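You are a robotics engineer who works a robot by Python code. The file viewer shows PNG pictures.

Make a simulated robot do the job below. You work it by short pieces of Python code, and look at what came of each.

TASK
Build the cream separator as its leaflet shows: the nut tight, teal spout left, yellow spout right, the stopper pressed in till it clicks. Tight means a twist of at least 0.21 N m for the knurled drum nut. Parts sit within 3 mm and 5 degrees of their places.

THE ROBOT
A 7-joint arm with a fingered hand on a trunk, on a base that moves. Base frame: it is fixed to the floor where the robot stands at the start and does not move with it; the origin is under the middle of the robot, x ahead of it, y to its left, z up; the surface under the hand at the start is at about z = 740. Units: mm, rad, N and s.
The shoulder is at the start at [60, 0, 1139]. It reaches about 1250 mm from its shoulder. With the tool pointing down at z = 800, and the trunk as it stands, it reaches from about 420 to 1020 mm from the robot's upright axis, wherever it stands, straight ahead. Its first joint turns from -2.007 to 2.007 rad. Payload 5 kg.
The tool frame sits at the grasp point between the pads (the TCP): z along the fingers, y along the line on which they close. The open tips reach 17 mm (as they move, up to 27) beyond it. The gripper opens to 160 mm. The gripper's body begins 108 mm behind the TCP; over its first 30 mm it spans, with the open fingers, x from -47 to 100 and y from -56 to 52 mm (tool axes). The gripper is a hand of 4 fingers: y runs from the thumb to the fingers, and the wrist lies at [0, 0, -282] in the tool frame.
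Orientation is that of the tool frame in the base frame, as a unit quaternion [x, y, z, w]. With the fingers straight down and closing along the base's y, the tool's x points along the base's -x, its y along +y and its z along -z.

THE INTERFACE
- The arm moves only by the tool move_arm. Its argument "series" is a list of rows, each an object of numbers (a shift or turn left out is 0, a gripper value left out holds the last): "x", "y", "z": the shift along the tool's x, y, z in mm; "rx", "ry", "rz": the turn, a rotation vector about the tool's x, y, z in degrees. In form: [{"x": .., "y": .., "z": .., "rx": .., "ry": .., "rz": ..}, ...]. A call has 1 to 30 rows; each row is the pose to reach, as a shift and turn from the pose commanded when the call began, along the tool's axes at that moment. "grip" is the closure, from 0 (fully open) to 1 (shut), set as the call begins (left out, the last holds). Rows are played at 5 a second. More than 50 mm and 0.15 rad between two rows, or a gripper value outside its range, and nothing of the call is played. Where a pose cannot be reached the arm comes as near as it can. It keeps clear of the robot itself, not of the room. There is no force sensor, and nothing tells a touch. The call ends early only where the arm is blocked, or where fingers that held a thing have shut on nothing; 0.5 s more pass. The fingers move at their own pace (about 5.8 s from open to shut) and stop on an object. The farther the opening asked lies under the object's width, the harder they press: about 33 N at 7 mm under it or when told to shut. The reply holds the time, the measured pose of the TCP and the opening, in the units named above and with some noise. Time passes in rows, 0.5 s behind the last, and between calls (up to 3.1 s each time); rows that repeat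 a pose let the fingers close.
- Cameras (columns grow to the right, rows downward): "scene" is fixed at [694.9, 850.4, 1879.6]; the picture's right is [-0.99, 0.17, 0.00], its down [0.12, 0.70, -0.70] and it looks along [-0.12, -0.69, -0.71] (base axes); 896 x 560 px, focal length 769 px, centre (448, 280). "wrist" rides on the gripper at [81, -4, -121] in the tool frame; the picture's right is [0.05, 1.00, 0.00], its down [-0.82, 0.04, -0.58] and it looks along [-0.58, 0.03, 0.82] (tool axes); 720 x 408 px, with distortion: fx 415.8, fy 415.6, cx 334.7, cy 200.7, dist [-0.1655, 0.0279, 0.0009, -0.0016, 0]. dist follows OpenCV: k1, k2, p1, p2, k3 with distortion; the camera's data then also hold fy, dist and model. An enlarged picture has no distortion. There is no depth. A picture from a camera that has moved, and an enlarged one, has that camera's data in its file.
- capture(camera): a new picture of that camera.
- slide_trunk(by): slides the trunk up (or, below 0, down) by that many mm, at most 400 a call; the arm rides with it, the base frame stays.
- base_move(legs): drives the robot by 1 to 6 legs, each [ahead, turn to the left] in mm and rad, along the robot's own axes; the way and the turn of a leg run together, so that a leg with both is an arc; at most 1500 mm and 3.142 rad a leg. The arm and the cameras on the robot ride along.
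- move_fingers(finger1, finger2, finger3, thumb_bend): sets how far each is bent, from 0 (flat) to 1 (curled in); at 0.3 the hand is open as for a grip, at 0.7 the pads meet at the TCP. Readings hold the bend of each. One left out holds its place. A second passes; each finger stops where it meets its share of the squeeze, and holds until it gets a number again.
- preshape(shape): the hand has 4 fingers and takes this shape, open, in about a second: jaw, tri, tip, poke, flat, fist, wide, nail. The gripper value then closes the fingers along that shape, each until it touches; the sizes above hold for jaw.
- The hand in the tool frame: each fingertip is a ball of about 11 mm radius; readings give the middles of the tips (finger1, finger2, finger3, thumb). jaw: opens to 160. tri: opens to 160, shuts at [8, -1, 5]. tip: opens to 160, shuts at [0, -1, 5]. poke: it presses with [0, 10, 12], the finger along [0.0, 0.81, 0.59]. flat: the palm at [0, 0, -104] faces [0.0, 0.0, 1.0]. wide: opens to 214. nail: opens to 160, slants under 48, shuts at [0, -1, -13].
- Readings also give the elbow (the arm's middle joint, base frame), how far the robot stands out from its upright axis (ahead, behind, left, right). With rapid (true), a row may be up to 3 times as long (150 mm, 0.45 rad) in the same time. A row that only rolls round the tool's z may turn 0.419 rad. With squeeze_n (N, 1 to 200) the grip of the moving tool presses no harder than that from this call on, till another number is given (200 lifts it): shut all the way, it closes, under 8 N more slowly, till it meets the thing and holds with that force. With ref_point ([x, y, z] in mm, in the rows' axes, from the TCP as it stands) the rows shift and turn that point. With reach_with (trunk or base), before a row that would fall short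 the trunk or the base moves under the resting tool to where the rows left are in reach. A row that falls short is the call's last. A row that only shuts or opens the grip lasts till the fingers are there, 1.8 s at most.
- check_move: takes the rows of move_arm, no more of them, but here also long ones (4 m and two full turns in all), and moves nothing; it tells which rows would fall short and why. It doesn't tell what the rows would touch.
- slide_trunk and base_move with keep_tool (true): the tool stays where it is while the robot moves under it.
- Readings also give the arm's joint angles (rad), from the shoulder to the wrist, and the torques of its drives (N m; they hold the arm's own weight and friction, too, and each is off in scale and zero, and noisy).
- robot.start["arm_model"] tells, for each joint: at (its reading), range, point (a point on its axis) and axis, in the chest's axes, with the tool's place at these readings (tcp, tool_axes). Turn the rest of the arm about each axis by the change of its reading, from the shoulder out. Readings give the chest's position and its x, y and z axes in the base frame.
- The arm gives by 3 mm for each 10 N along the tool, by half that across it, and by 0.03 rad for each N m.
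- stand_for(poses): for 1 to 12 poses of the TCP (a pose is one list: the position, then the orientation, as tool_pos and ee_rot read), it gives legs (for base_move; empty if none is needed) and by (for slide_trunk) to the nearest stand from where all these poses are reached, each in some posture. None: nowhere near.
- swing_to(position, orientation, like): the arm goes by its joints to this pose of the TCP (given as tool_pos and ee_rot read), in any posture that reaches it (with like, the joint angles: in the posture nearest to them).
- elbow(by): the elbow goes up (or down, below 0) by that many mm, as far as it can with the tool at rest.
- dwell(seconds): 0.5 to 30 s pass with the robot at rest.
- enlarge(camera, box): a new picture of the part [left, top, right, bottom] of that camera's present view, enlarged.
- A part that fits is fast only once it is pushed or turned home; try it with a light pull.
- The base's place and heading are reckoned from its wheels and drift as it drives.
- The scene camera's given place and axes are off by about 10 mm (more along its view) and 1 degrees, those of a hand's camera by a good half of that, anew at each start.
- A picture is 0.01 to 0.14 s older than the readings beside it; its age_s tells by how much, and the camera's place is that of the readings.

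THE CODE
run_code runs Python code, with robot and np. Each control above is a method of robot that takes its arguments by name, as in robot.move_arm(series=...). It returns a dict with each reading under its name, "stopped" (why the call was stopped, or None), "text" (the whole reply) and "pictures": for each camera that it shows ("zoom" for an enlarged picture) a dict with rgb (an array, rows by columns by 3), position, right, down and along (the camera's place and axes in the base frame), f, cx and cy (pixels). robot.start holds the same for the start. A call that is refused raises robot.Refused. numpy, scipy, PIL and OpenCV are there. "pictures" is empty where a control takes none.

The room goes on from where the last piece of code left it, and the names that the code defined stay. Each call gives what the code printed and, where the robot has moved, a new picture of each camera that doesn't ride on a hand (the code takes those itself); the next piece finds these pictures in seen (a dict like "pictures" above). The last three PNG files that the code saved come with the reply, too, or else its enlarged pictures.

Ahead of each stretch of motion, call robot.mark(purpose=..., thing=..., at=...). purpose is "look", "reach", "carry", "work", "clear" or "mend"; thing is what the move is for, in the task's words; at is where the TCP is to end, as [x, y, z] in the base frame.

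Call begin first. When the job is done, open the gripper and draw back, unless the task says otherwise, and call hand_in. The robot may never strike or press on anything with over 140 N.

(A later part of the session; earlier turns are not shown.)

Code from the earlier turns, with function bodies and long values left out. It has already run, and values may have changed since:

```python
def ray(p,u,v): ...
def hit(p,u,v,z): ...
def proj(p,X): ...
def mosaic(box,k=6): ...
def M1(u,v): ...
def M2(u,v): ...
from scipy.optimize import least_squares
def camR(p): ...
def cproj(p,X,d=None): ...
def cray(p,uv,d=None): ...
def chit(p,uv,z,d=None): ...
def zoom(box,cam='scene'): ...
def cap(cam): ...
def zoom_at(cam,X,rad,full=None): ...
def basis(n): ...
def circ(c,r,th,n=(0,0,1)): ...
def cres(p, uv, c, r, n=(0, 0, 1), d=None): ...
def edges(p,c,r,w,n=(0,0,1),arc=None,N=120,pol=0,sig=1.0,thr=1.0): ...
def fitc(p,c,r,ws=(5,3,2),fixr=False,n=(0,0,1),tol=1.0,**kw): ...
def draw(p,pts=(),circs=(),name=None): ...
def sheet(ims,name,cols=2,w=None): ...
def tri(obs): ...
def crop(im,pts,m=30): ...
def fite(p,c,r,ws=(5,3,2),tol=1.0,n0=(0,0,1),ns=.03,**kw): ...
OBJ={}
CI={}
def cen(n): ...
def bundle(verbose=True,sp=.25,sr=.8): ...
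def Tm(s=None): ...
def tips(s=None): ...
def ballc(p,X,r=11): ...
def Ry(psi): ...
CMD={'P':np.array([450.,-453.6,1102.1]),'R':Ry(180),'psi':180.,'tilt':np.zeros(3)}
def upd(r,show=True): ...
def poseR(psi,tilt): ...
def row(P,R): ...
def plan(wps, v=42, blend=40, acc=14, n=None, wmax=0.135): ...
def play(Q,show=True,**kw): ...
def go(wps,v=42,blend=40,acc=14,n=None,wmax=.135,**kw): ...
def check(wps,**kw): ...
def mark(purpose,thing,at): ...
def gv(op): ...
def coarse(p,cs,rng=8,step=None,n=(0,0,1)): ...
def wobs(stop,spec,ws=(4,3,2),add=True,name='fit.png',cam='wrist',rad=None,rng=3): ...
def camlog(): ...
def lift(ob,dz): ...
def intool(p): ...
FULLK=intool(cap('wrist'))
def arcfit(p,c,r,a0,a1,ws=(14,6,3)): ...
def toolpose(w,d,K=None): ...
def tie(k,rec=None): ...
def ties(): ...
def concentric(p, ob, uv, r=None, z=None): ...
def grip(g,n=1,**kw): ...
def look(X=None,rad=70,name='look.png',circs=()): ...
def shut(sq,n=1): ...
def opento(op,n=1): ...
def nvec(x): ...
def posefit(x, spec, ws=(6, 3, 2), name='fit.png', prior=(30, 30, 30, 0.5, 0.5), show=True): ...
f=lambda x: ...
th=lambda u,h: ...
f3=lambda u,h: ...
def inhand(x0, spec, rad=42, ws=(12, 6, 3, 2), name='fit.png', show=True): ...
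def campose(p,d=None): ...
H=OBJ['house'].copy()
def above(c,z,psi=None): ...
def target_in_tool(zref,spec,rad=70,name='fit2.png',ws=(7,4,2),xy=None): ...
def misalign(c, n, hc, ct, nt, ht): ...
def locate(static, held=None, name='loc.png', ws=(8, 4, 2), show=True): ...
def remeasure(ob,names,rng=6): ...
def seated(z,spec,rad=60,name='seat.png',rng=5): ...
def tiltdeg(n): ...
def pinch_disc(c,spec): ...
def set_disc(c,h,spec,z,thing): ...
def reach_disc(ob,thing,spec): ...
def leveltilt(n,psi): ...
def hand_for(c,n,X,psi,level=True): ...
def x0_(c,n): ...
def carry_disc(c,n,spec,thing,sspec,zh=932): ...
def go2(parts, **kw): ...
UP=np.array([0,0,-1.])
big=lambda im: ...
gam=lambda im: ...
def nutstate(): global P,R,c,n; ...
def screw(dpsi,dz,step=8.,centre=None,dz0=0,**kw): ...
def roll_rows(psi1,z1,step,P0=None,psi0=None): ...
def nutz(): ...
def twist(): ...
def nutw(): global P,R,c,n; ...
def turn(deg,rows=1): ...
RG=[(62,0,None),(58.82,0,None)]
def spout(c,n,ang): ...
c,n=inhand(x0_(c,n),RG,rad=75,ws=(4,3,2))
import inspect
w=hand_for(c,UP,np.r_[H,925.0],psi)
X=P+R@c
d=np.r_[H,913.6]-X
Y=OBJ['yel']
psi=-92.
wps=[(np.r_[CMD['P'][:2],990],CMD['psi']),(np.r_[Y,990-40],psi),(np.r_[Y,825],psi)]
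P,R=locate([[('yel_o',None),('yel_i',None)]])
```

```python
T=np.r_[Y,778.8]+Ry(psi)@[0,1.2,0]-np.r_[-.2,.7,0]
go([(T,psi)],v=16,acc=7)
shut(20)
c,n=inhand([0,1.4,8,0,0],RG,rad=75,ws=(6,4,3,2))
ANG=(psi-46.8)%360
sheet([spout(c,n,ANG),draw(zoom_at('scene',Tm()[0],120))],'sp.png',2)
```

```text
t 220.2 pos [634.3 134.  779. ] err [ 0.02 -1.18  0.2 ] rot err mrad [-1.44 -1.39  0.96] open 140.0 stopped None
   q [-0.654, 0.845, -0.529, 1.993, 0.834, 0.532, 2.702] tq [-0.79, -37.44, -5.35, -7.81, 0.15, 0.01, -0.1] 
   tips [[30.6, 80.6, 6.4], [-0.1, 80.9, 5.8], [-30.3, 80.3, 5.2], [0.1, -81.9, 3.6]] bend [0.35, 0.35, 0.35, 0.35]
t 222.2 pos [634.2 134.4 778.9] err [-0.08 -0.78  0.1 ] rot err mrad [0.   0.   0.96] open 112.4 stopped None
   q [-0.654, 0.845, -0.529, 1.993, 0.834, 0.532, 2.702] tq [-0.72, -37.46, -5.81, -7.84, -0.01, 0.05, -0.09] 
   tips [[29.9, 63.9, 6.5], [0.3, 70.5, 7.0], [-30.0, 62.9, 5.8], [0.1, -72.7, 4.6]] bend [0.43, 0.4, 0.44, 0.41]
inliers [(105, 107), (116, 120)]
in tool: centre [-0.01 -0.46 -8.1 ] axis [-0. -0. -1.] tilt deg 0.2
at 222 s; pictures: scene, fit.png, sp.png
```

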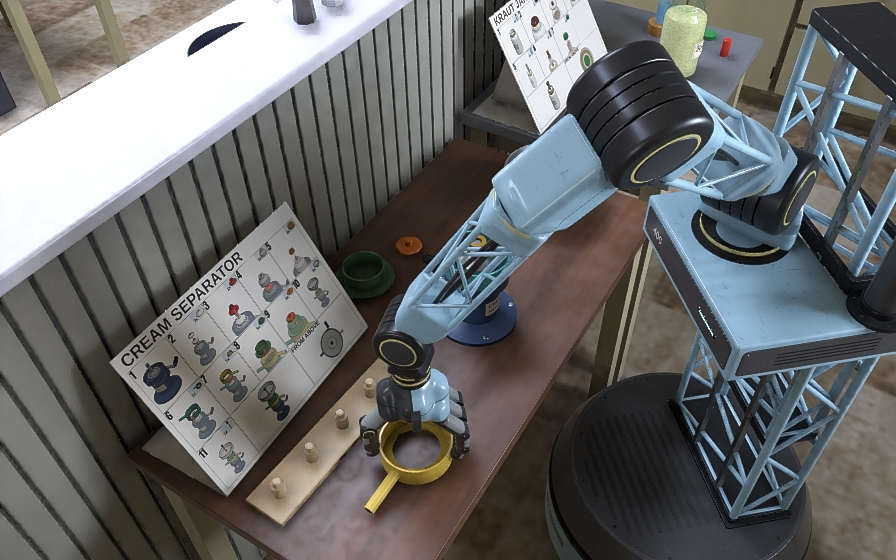

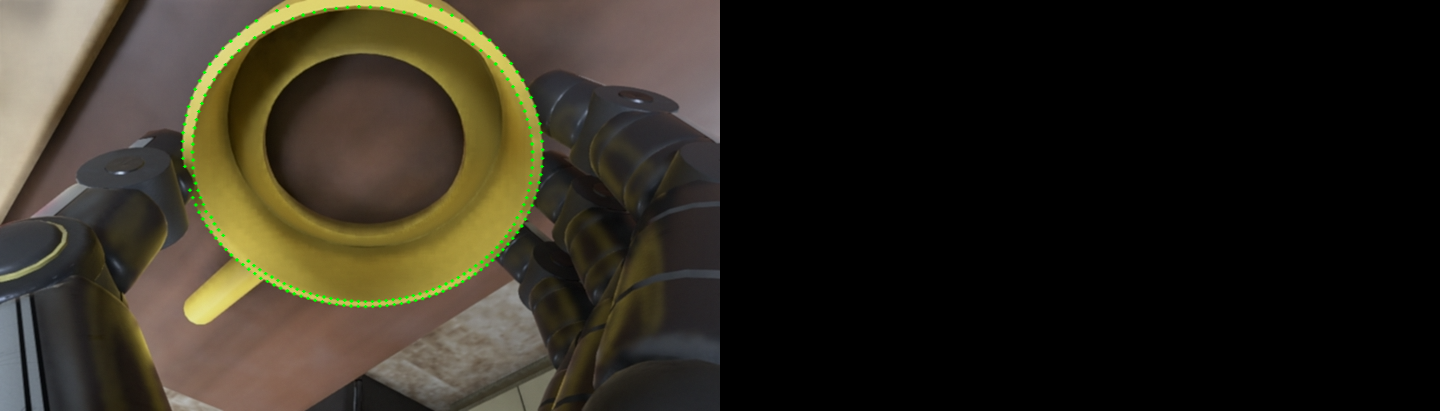

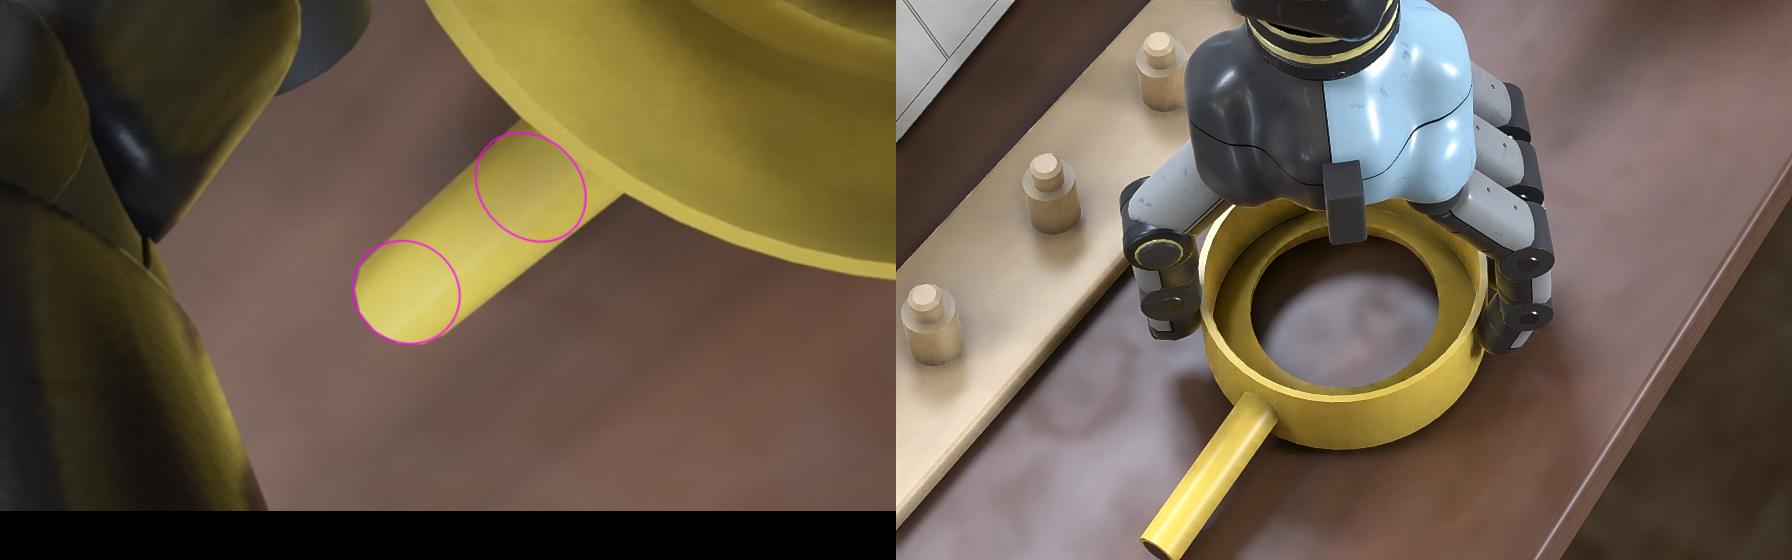

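```python
OBJ['teal']=H.copy()
for k in('teal_o','teal_i'):CI[k]['z']=914.2
psi=-131.7+ANG
mark('carry','yellow spout',hand_for(c,UP,np.r_[H,952.1],psi)[0])
wps=[(np.r_[CMD['P'][:2],800],CMD['psi']),(np.r_[CMD['P'][:2],860],-70),(np.r_[Y+.3*(H-Y),1012],0),hand_for(c,UP,np.r_[H,1010],psi)]
check(wps,blend=[8,40,70])
go(wps,blend=[8,40,70],v=36,acc=10)
c,n=inhand(x0_(c,n),RG,rad=75,ws=(4,3,2))
P,R=locate([[('nut_o',None),('nut_i',None)]],(c,n,RG))
print('ring centre',P+R@c,'off',(P+R@c)[:2]-H,'axis',R@n)
sheet([spout(c,n,ANG),draw(zoom_at('scene',Tm()[0]-[0,0,50],150))],'sp.png',2)
```

```text
27 rows
would fall short: row 27 (row 27: joint 6, 7 at its end (1 is at the shoulder); short by 1.0 mm and 1.571 rad; another posture of the arm reaches the last pose; with reach_with the robot looks for a place from which the rows are in reach)
fingertips at the last pose, as now bent (base frame): [[535.0, -129.0, 996.0], [541.0, -159.0, 995.0], [534.0, -189.0, 996.0], [398.0, -158.0, 998.0]]
t 228.2 pos [ 469.8 -159.  1002.7] err [-1.23 -0.88  0.8 ] rot err mrad [-0.01 -2.83 -2.59] open 111.5 stopped None
   q [0.096, 0.173, -0.295, 2.323, 0.086, 0.651, -0.445] tq [-1.66, -20.0, -0.02, -12.34, 0.15, -0.21, -0.09] 
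   tips [[29.9, 63.2, 6.2], [0.3, 70.5, 7.0], [-30.0, 62.9, 5.8], [0.1, -72.7, 4.6]] bend [0.44, 0.4, 0.44, 0.41]
inliers [(100, 104), (109, 118)]
in tool: centre [-0.05 -0.58 -8.17] axis [-0.01  0.   -1.  ] tilt deg 0.4
inliers [(118, 120), (120, 120), (94, 102), (94, 102)]
true-cmd [-0.96 -0.75  0.09] [-2.53 -3.6  -2.57] true-read [ 0.27  0.13 -0.71] true-camread [ 0.25  0.1  -0.53]
ring centre [ 469.46 -158.89 1010.16] off [-1.11 -0.77] axis [-0. -0.  1.]
at 228 s; pictures: scene, fit.png, loc.png, sp.png
```

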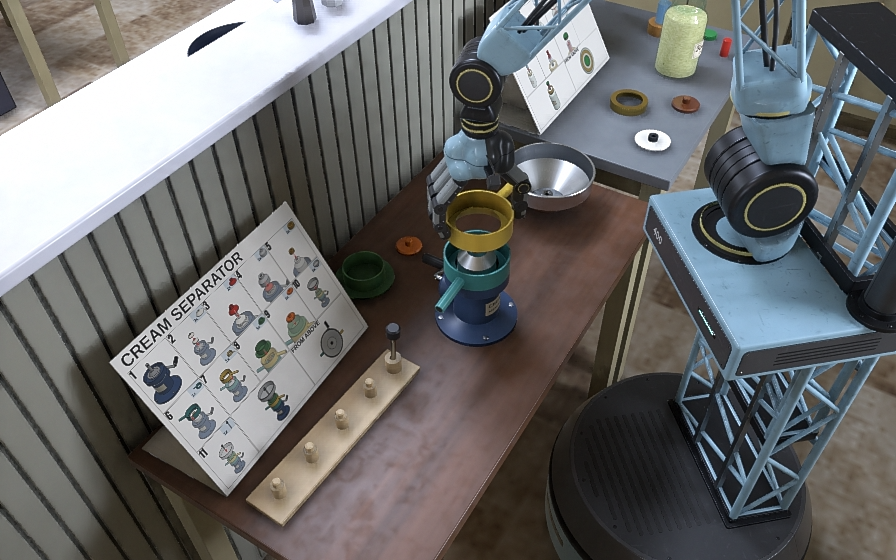

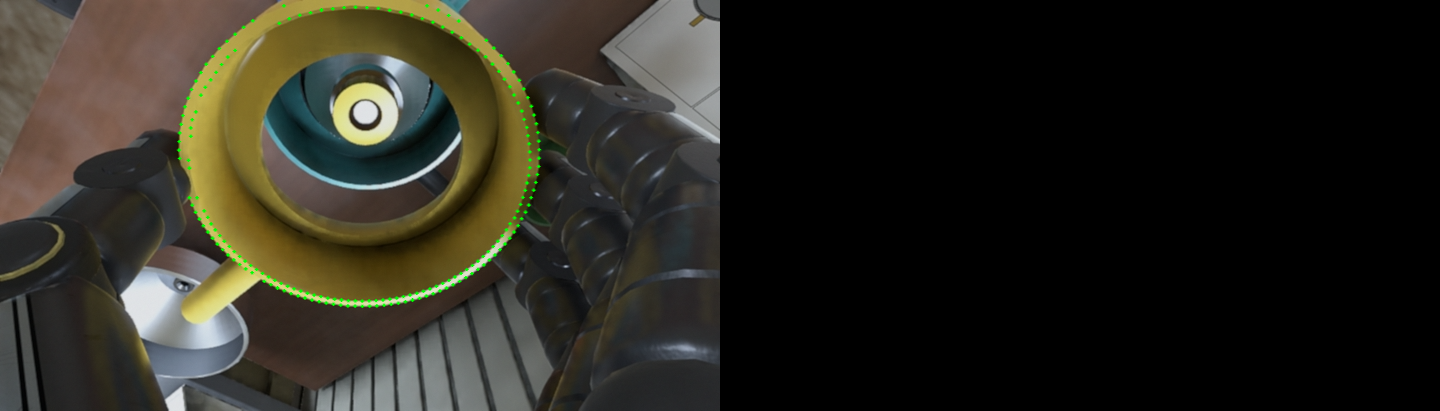

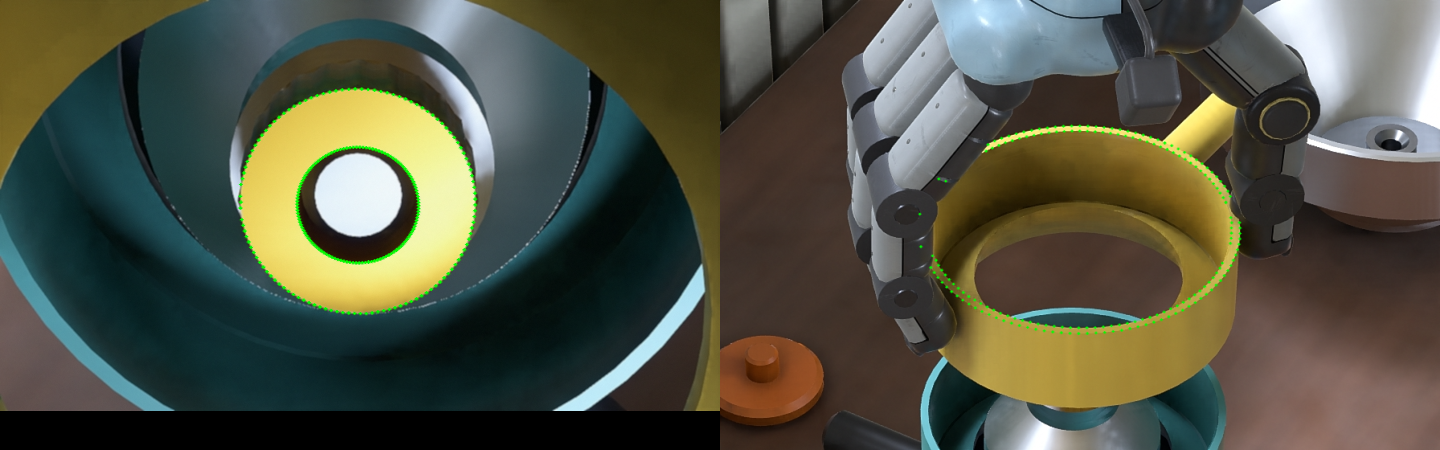

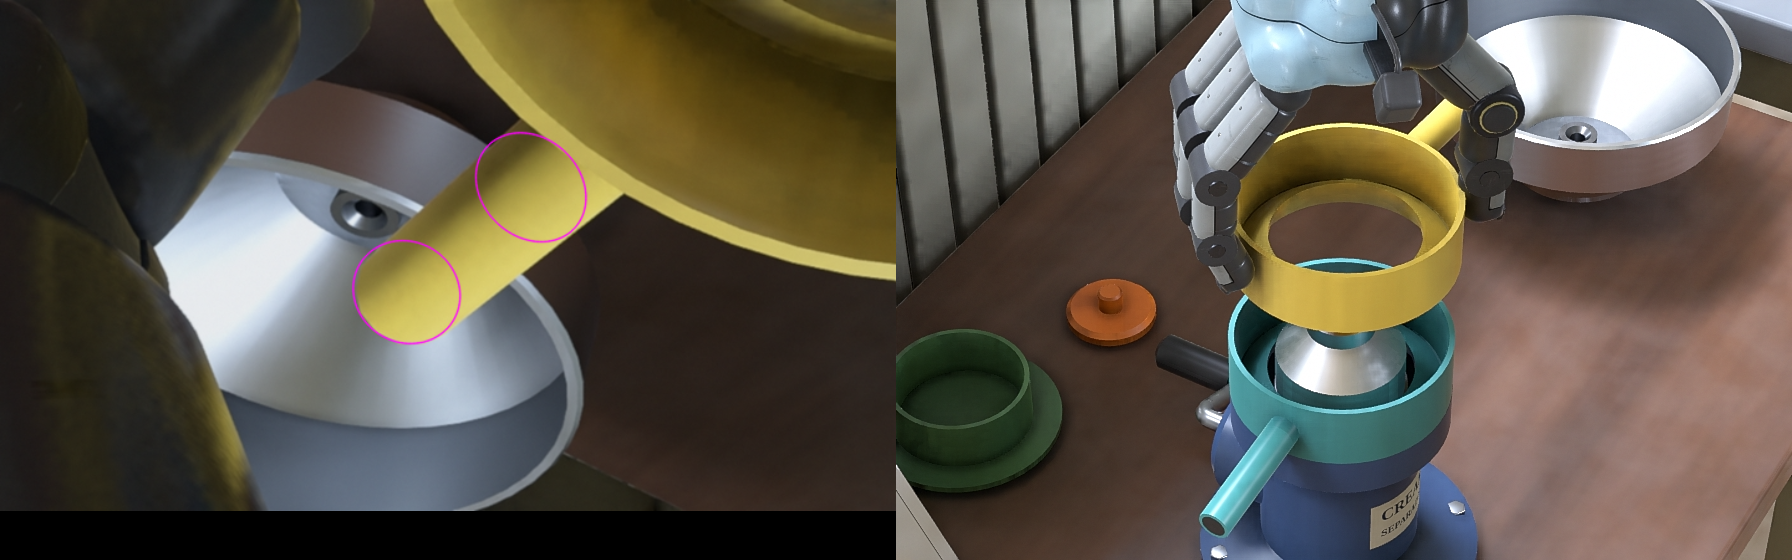

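```python
go([hand_for(c,UP,np.r_[H+[.3,.2],962.5],psi)],v=14,acc=6)
P,R=locate([[('nut_o',None),('nut_i',None)]],(c,n,RG))
print('ring centre',P+R@c,'off',(P+R@c)[:2]-H,'axis',R@n)
```

```text
t 229.9 pos [ 470.9 -156.2  955.3] err [-0.55  1.68  0.97] rot err mrad [ 1.4  -4.25 -5.42] open 111.5 stopped None
   q [0.119, 0.264, -0.271, 2.353, 0.138, 0.538, -0.487] tq [-0.05, -22.5, 0.43, -10.11, 0.18, -0.27, -0.23] 
   tips [[29.9, 63.2, 6.2], [0.3, 70.5, 7.0], [-30.0, 62.9, 5.8], [0.1, -72.7, 4.6]] bend [0.44, 0.4, 0.44, 0.41]
inliers [(116, 119), (120, 120), (93, 107), (89, 102)]
true-cmd [-0.3  -0.02 -0.08] [-3.76 -3.25 -5.41] true-read [ 0.25 -1.7  -1.05] true-camread [-0.4  -0.47 -0.48]
ring centre [ 470.54 -157.9   962.42] off [-0.02  0.22] axis [-0. -0.  1.]
at 230 s; pictures: scene, loc.png
```

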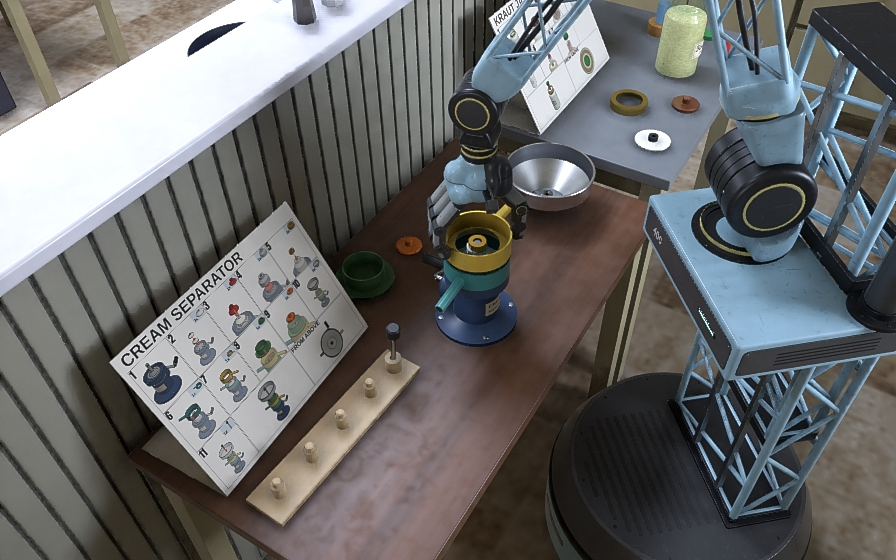

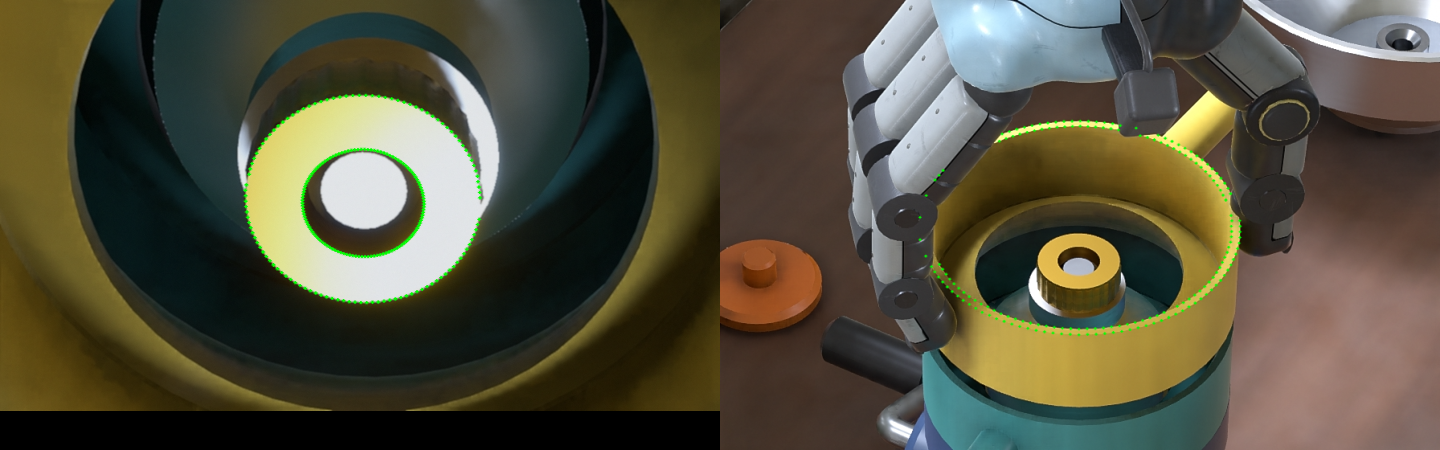

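```python
X=P+R@c;d=np.r_[H,951.4]-X
go([(CMD['P']+d,psi)],v=4,acc=3)
P,R=locate([[('nut_o',None),('nut_i',None)]],(c,n,RG))
print('ring centre',P+R@c,'off',(P+R@c)[:2]-H,'axis',R@n)
seated(952,RG,rad=85)
remeasure('green',[('green_o',None),('green_i',None)])
a=zoom_at('scene',np.r_[OBJ['green'],770],90);b=zoom_at('scene',np.r_[OBJ['green'],820],220)
a['rgb']=gam(a['rgb']) if 'rgb' in inspect.signature(gam).parameters else a['rgb']
sheet([draw(a),draw(b)],'g.png',2)
```

```text
t 230.9 pos [ 471.5 -157.   943.4] err [0.03 1.09 0.09] rot err mrad [ 1.41 -1.42 -5.42] open 111.5 stopped None
   q [0.127, 0.284, -0.264, 2.356, 0.15, 0.513, -0.497] tq [-1.33, -22.09, -0.31, -9.56, -0.01, -0.26, 0.04] 
   tips [[29.9, 63.2, 6.2], [0.3, 70.5, 7.0], [-30.0, 62.9, 5.8], [0.1, -72.7, 4.6]] bend [0.44, 0.4, 0.44, 0.41]
inliers [(117, 119), (120, 120), (89, 101), (86, 102)]
true-cmd [0.39 0.21 0.71] [-2.2  -3.22 -5.41] true-read [ 0.36 -0.88  0.62] true-camread [ 0.29 -0.31 -0.33]
ring centre [ 471.25 -157.91  952.19] off [0.68 0.21] axis [-0. -0.  1.]
inliers [(90, 95), (92, 104)]
if on the axis: z 952.00 side offset [ 0.41 -0.09] tilt deg [ 0.09 -0.  ]
green_o shift [-0.09 -0.12] dr 0.01 [-0.31 -0.53] 118 0.14
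green_i shift [-0.09 -0.11] dr 0.07 [-0.19 -0.8 ] 116 0.18
green [ 679.07 -300.67]
at 231 s; pictures: scene, seat.png, y.png, g.png
```

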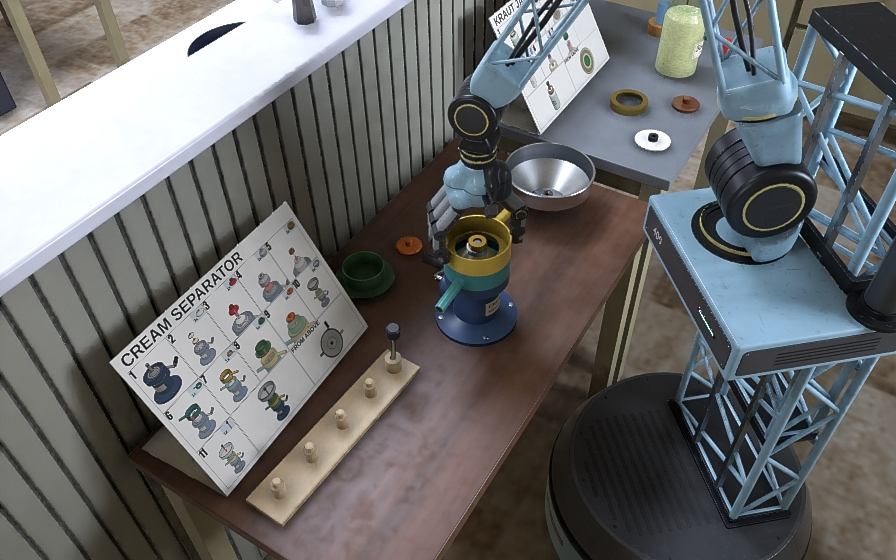

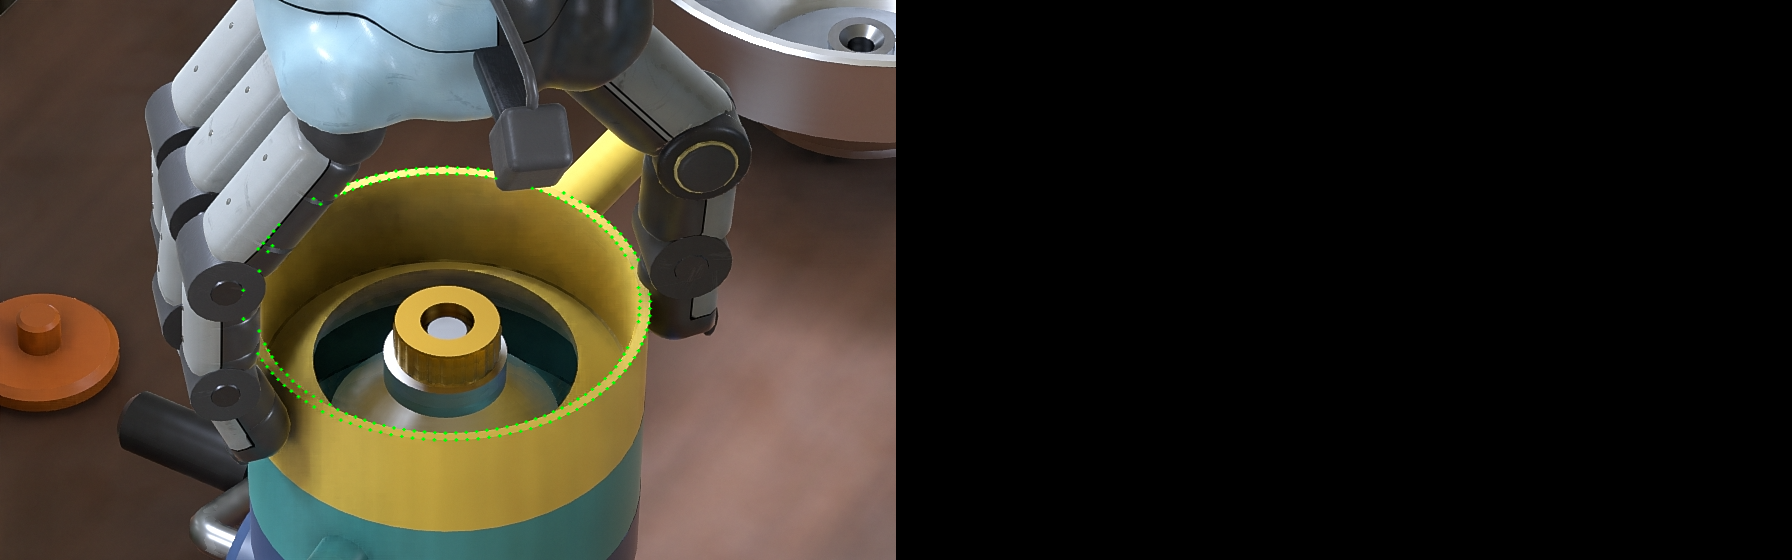

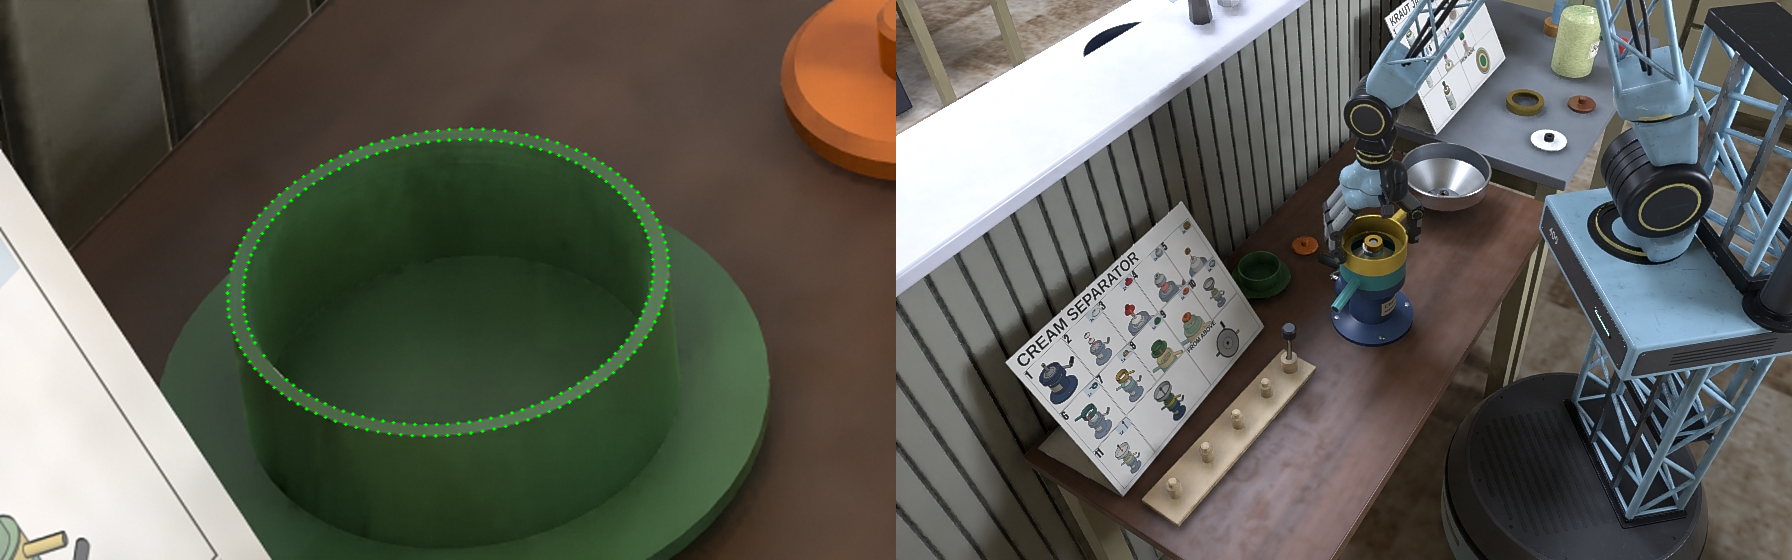

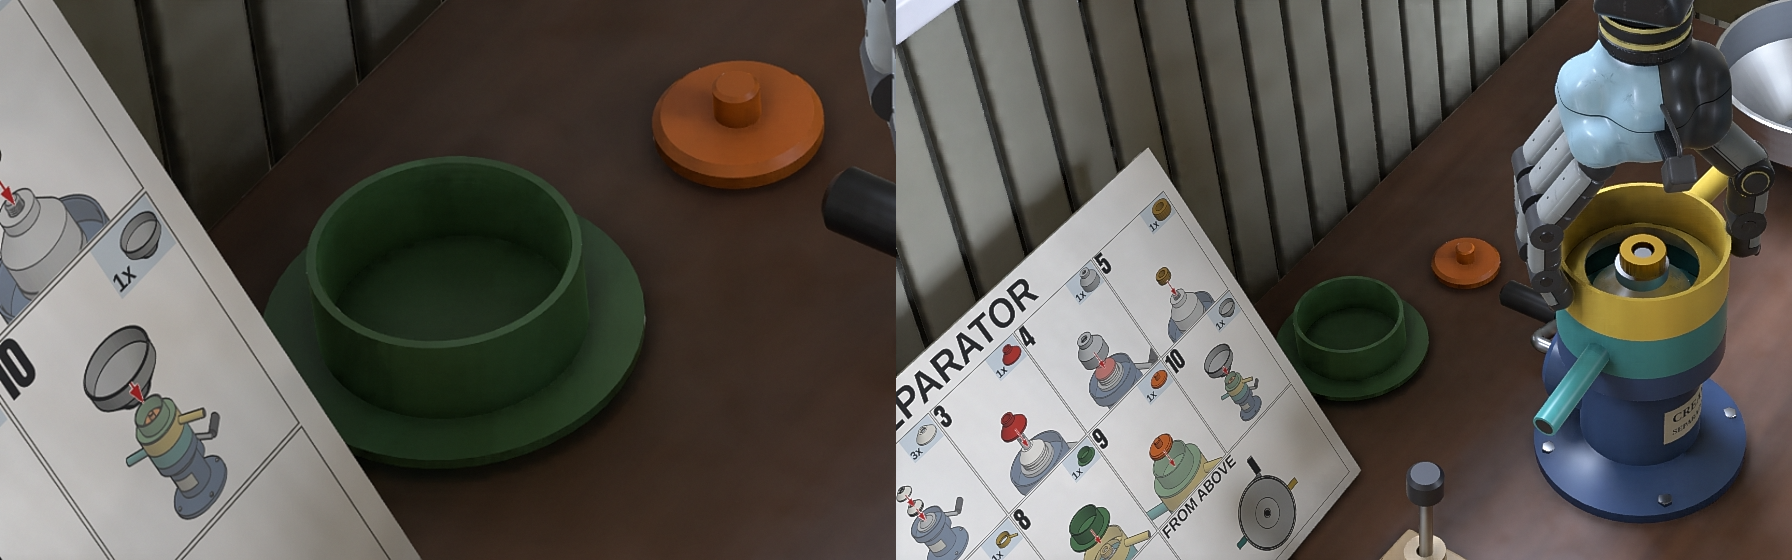

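```python
s=cap('scene');B=np.array([np.cos(np.radians(48.3)),np.sin(np.radians(48.3))]);A_=np.array([B[1],-B[0]])
ab=lambda X:np.array([np.asarray(X)[:2]@A_,np.asarray(X)[:2]@B])
print(ab(H),ab(OBJ['green']),ab(OBJ['float']),ab(OBJ['bowl']))
for z in(800,815,830,845,860):
    X=chit(s,[424,258],z);print('crank end',z,X,ab(X))
for z in(1150,1200,1250):
    print('counter',z,ab(chit(s,[400,10],z)),ab(chit(s,[10,275],z)))
print('leaf',ab(chit(s,[368,328],745)),ab(chit(s,[287,202],1000)))
print('wall',ab(chit(s,[420,183],741.5)),ab(chit(s,[340,258],741.5)))
w=cap('wrist');sheet([draw(w),draw(zoom([200,0,520,200],'scene'))],'w.png',2)
```

```text
[456.53 194.98] [707.03 227.25] [682.66  98.13] [ 493.   -193.46]
crank end 800 [ 554.72 -281.78  800.  ] [601.62 158.63]
crank end 815 [ 556.62 -266.13  815.  ] [592.63 171.58]
crank end 830 [ 558.52 -250.47  830.  ] [583.64 184.53]
crank end 845 [ 560.43 -234.82  845.  ] [574.65 197.49]
crank end 860 [ 562.33 -219.17  860.  ] [565.65 210.44]
counter 1150 [ 836.95 -139.45] [863.12 778.79]
counter 1200 [776.74 -55.5 ] [801.14 800.38]
counter 1250 [716.54  28.44] [739.16 821.97]
leaf [621.53 335.53] [775.12 334.1 ]
wall [ 785.83 -106.05] [793.21 200.63]
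at 231 s; pictures: w.png
```

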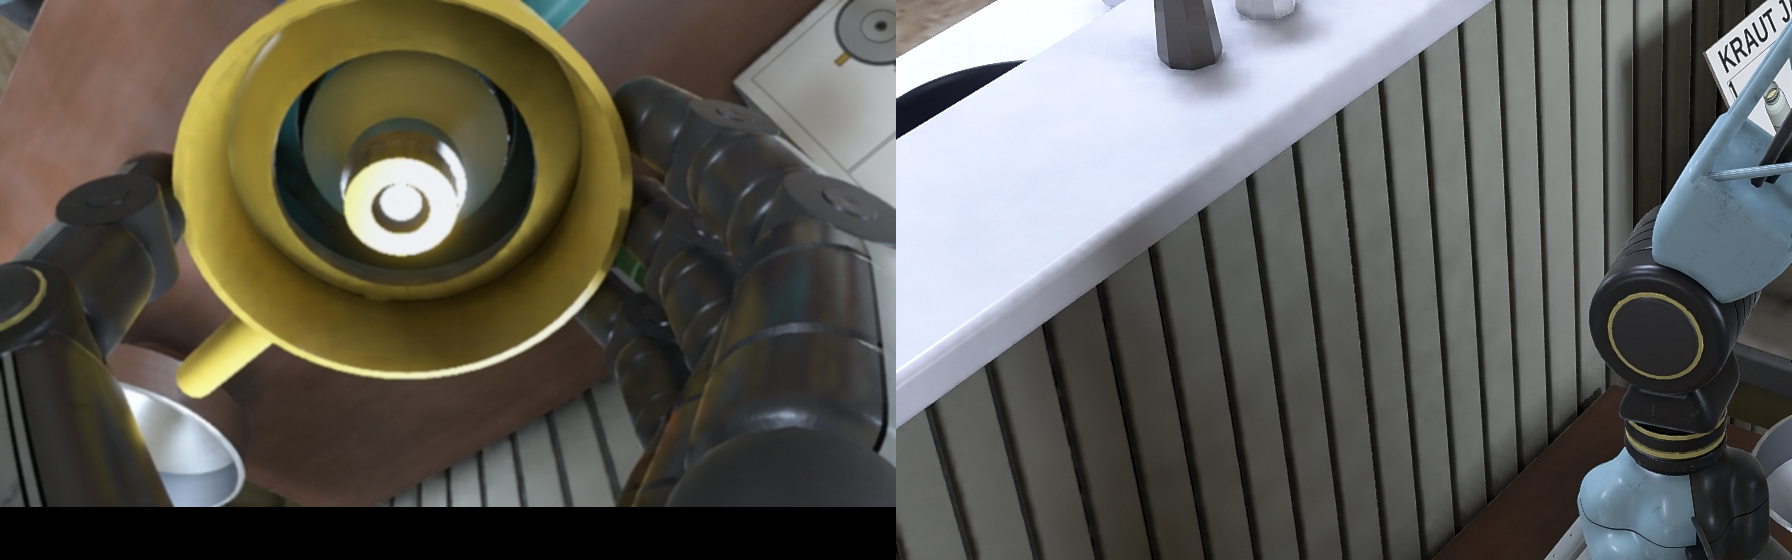

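```python
OBJ['yel']=H.copy()
for k in('yel_o','yel_i'):CI[k]['z']=952.0
W=lambda a,b,z:np.r_[a*A_+b*B,z]
G=OBJ['green']
mark('clear','yellow spout',np.r_[CMD['P'][:2],985])
opento(136)
go([(np.r_[CMD['P'][:2],982],psi)],v=25,acc=12)
psi=138.
mark('reach','green cover',np.r_[G,777.5])
wps=[(W(500,200,1000),100),(W(595,212,985),psi),(W(700,225,832),psi)]
go(wps,blend=[30,50],v=34,acc=12,grip=gv(104))
P,R=locate([[('green_o',None),('green_i',None)]])
print('cup in tool',R.T@(cen('green_o')-P))
w=cap('wrist');w['rgb']=gam(w['rgb']);sheet([draw(w),draw(zoom_at('scene',Tm()[0],180))],'w.png',2)
seated(952,RG,rad=85)
```

```text
t 232.5 pos [ 471.4 -157.   943.1] err [-0.07  1.09 -0.21] rot err mrad [-1.42 -1.41 -5.42] open 136.9 stopped None
   q [0.127, 0.284, -0.264, 2.356, 0.15, 0.511, -0.499] tq [-0.6, -22.82, -0.37, -10.0, 0.01, -0.02, -0.09] 
   tips [[29.6, 78.0, 6.8], [-0.1, 79.0, 6.7], [-30.3, 78.7, 6.2], [0.2, -81.4, 4.6]] bend [0.36, 0.36, 0.36, 0.36]
t 233.8 pos [ 472.7 -158.   982.1] err [1.23 0.09 0.1 ] rot err mrad [-0.01 -2.83 -5.42] open 136.9 stopped None
   q [0.106, 0.211, -0.284, 2.335, 0.103, 0.602, -0.457] tq [-0.93, -20.84, -0.62, -12.03, 0.18, -0.07, -0.25] 
   tips [[29.6, 78.0, 6.8], [-0.1, 79.0, 6.7], [-30.3, 78.7, 6.2], [0.2, -81.4, 4.6]] bend [0.36, 0.36, 0.36, 0.36]
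t 237.1 pos [ 672.2 -298.9  832.4] err [-0.12 -1.23  0.4 ] rot err mrad [-1.15  2.58  0.99] open 102.8 stopped None
   q [0.389, 0.775, -0.086, 1.754, 0.099, 0.616, -1.37] tq [-1.38, -41.46, 0.4, -10.68, 0.31, -0.07, -0.06] 
   tips [[30.4, 62.6, 6.6], [0.5, 61.8, 7.0], [-30.3, 61.8, 5.5], [0.0, -65.7, 4.4]] bend [0.44, 0.44, 0.44, 0.45]
inliers [(110, 117), (110, 114)]
true-cmd [-0.33 -0.75  0.51] [-2.01  2.06  0.98] true-read [-0.21  0.48  0.11] true-camread [-1.23 -0.79  1.02]
cup in tool [-6.78  3.2  49.24]
inliers [(117, 117), (119, 120)]
if on the axis: z 951.76 side offset [ 0.39 -0.08] tilt deg [-0.01 -0.02]
at 237 s; pictures: scene, loc.png, w.png, seat.png
```

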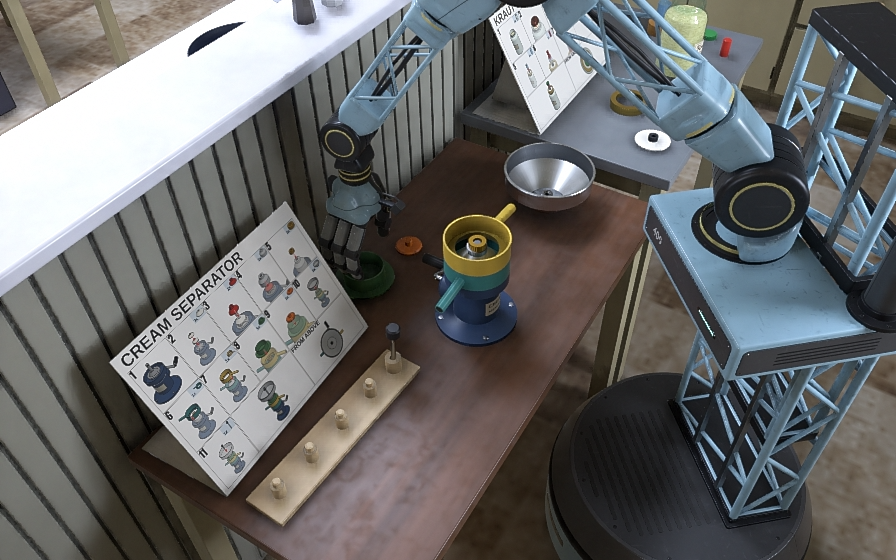

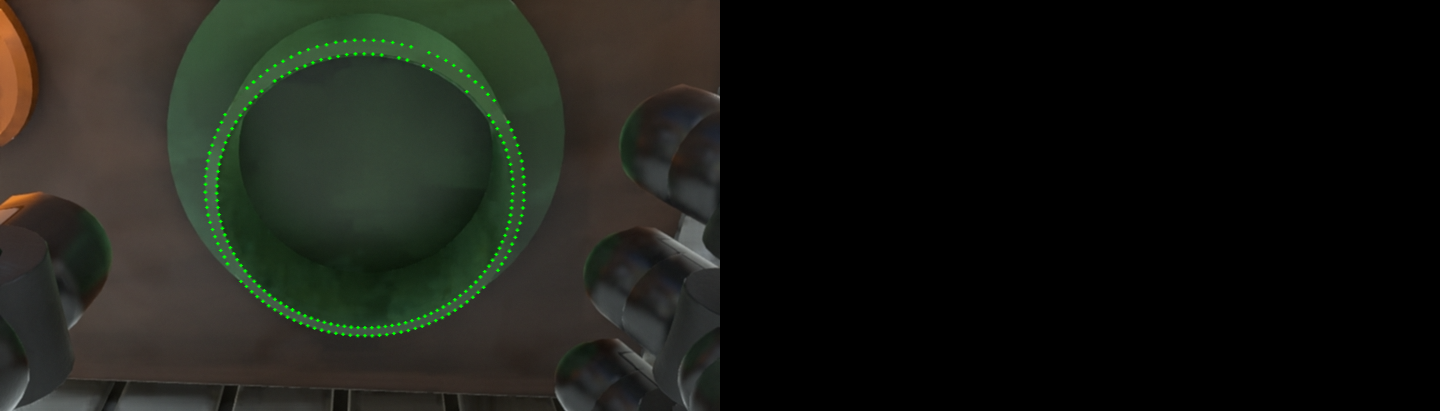

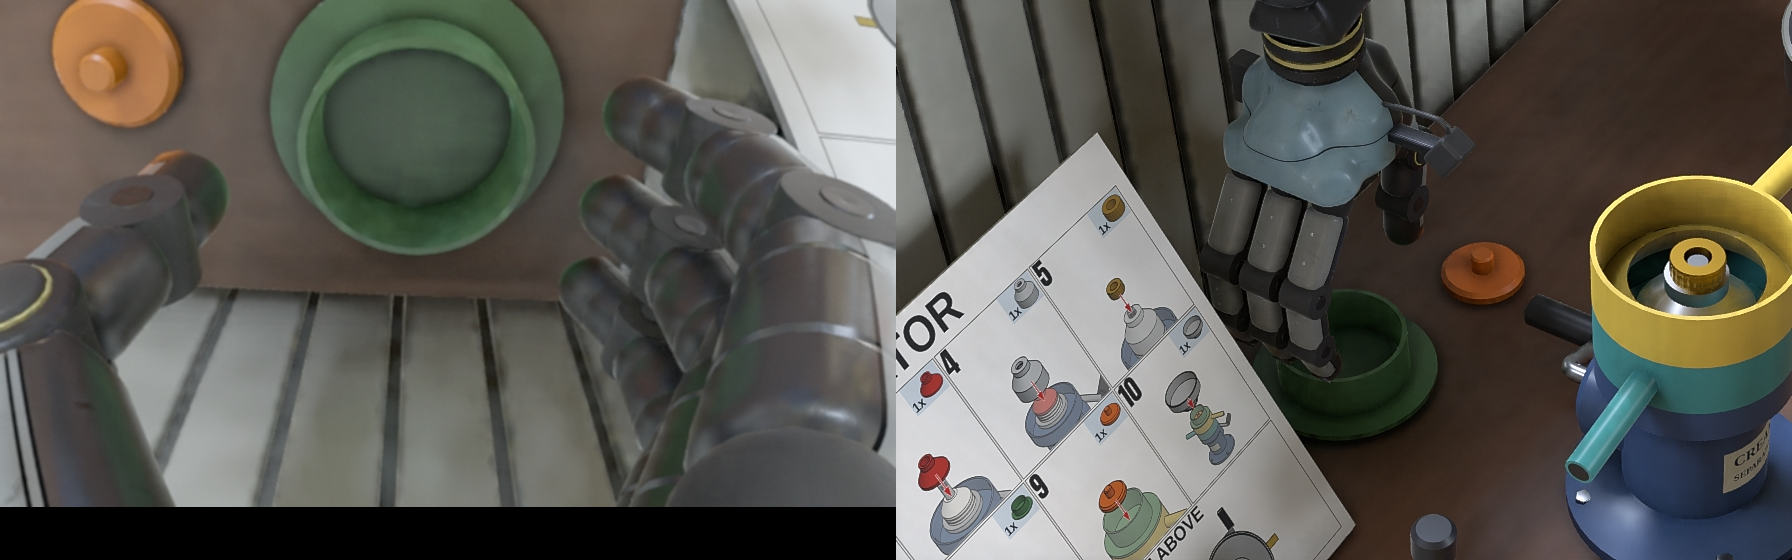

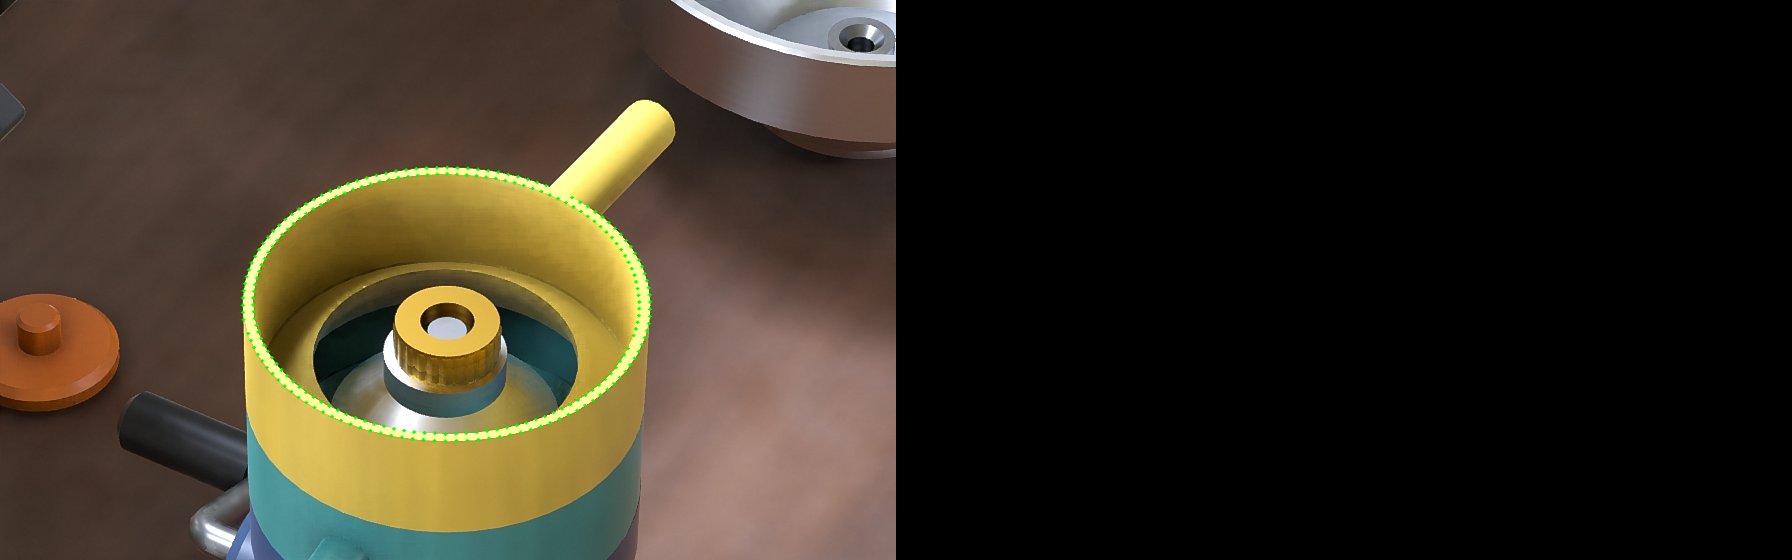

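```python
ok,Rk=campose(FULLK)
def truecam(p,P,R):
    Q=R@Rk;p.update(cam='Z',position=P+R@ok,right=Q[:,0],down=Q[:,1],along=Q[:,2]);return p
pw=truecam(zoom_at('wrist',np.r_[G,765],120),P,R);ps=zoom_at('scene',np.r_[G,765],80)
def zfit(p,xy,r,z0,arc=None,ws=(8,4,2)):
    for wd in ws:
        uv=edges(p,np.r_[xy,z0],r,wd,arc=arc)
        s_=least_squares(lambda x:cres(p,uv,np.r_[xy,x[0]],r),[z0],loss='cauchy',f_scale=.7);z0=s_.x[0]
    return round(z0,2),int((abs(s_.fun)<1).sum()),len(uv)
print('flange',zfit(pw,G,62,753),zfit(ps,G,62,753,[(60,230)]))
print('floor',zfit(pw,G,40.8,753,[(-130,50)]),zfit(ps,G,40.8,753,[(200,270)]))
cs=[(np.r_[G,753],62),(np.r_[G,753],40.8)]
pw['rgb']=gam(pw['rgb']);ps['rgb']=gam(ps['rgb'])
sheet([draw(pw,circs=cs),draw(ps,circs=cs)],'w.png',2)
w=cap('wrist');print('stand',ab(chit(w,np.array([672,60])*720/896,742)),ab(chit(w,np.array([646,180])*720/896,742)))
```

```text
flange (np.float64(751.38), 81, 97) (np.float64(751.21), 30, 37)
floor (np.float64(743.5), 37, 55) (np.float64(753.79), 6, 11)
stand [678.84 329.8 ] [732.6  335.57]
at 237 s; pictures: w.png
```

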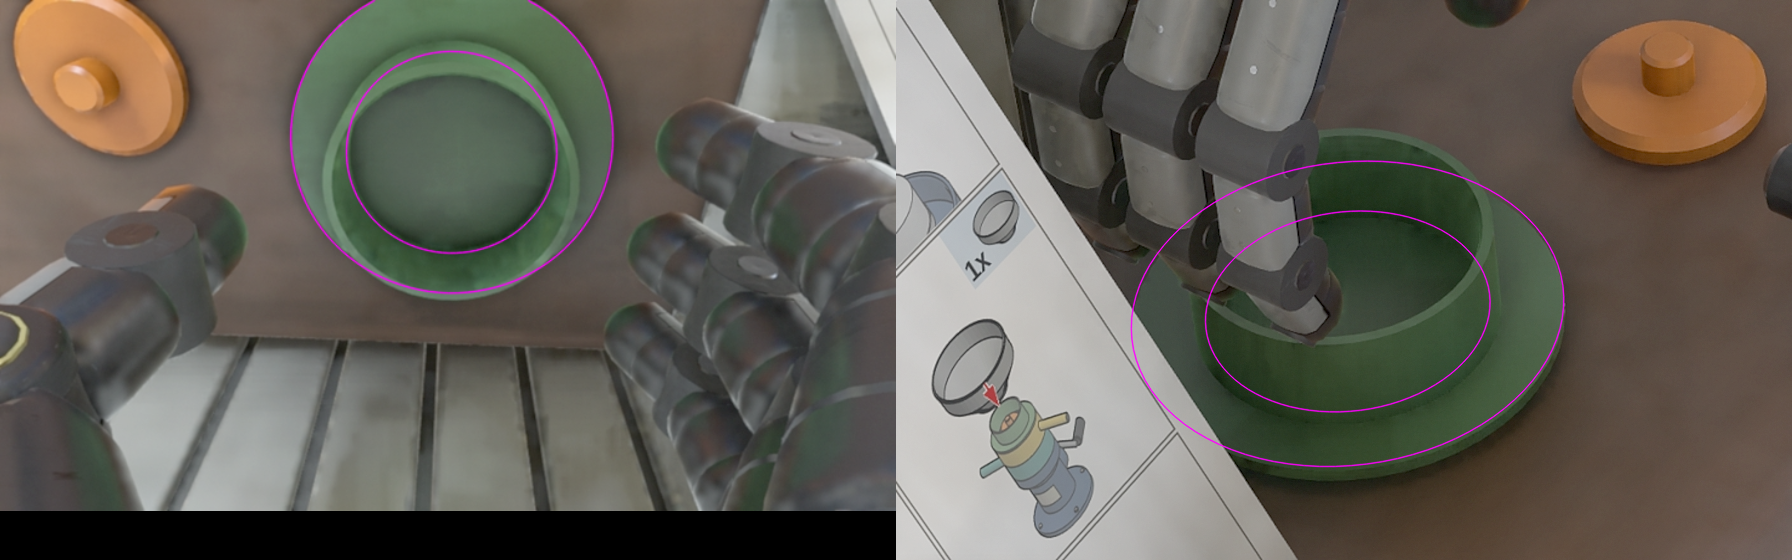

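```python
T=np.r_[G,777]+Ry(psi)@[0,1.2,0]-np.r_[-.2,-.5,0]
go([(T+[0,0,30],psi),(T,psi)],v=16,acc=7,blend=12)
shut(20)
GG=[(44,0,None),(40.85,0,None)]
c,n=inhand([0,1.2,6,0,0],GG,rad=60,ws=(8,4,3,2))
look(rad=110);
```

```text
t 238.8 pos [ 679.3 -299.6  776.4] err [-0.77 -0.32 -0.6 ] rot err mrad [-1.87  0.72  0.99] open 102.8 stopped None
   q [0.396, 0.871, -0.072, 1.719, 0.099, 0.553, -1.365] tq [0.28, -44.3, -0.24, -11.52, 0.2, -0.04, -0.23] 
   tips [[30.4, 62.6, 6.6], [0.5, 61.8, 7.0], [-30.3, 61.8, 5.5], [0.0, -65.7, 4.4]] bend [0.44, 0.44, 0.44, 0.45]
t 241.4 pos [ 679.3 -299.7  776.3] err [-0.77 -0.42 -0.7 ] rot err mrad [-1.87  0.72  0.99] open 74.7 stopped None
   q [0.398, 0.871, -0.072, 1.719, 0.099, 0.553, -1.367] tq [-0.95, -43.31, 0.03, -10.02, 0.19, 0.08, -0.11] 
   tips [[30.5, 39.0, 5.9], [-0.3, 50.0, 5.4], [-29.8, 40.0, 6.1], [-0.2, -54.8, 4.1]] bend [0.56, 0.5, 0.55, 0.49]
inliers [(109, 113), (103, 114)]
in tool: centre [ 0.26 -1.83 -6.7 ] axis [-0.01 -0.   -1.  ] tilt deg 0.3
cam in read tool [  81.93   -3.21 -120.85] [0.11 3.36 0.37] in cmd tool [  82.31   -3.9  -120.1 ] [ 1.98  2.65 -0.62]
at 241 s; pictures: scene, fit.png, look.png
```

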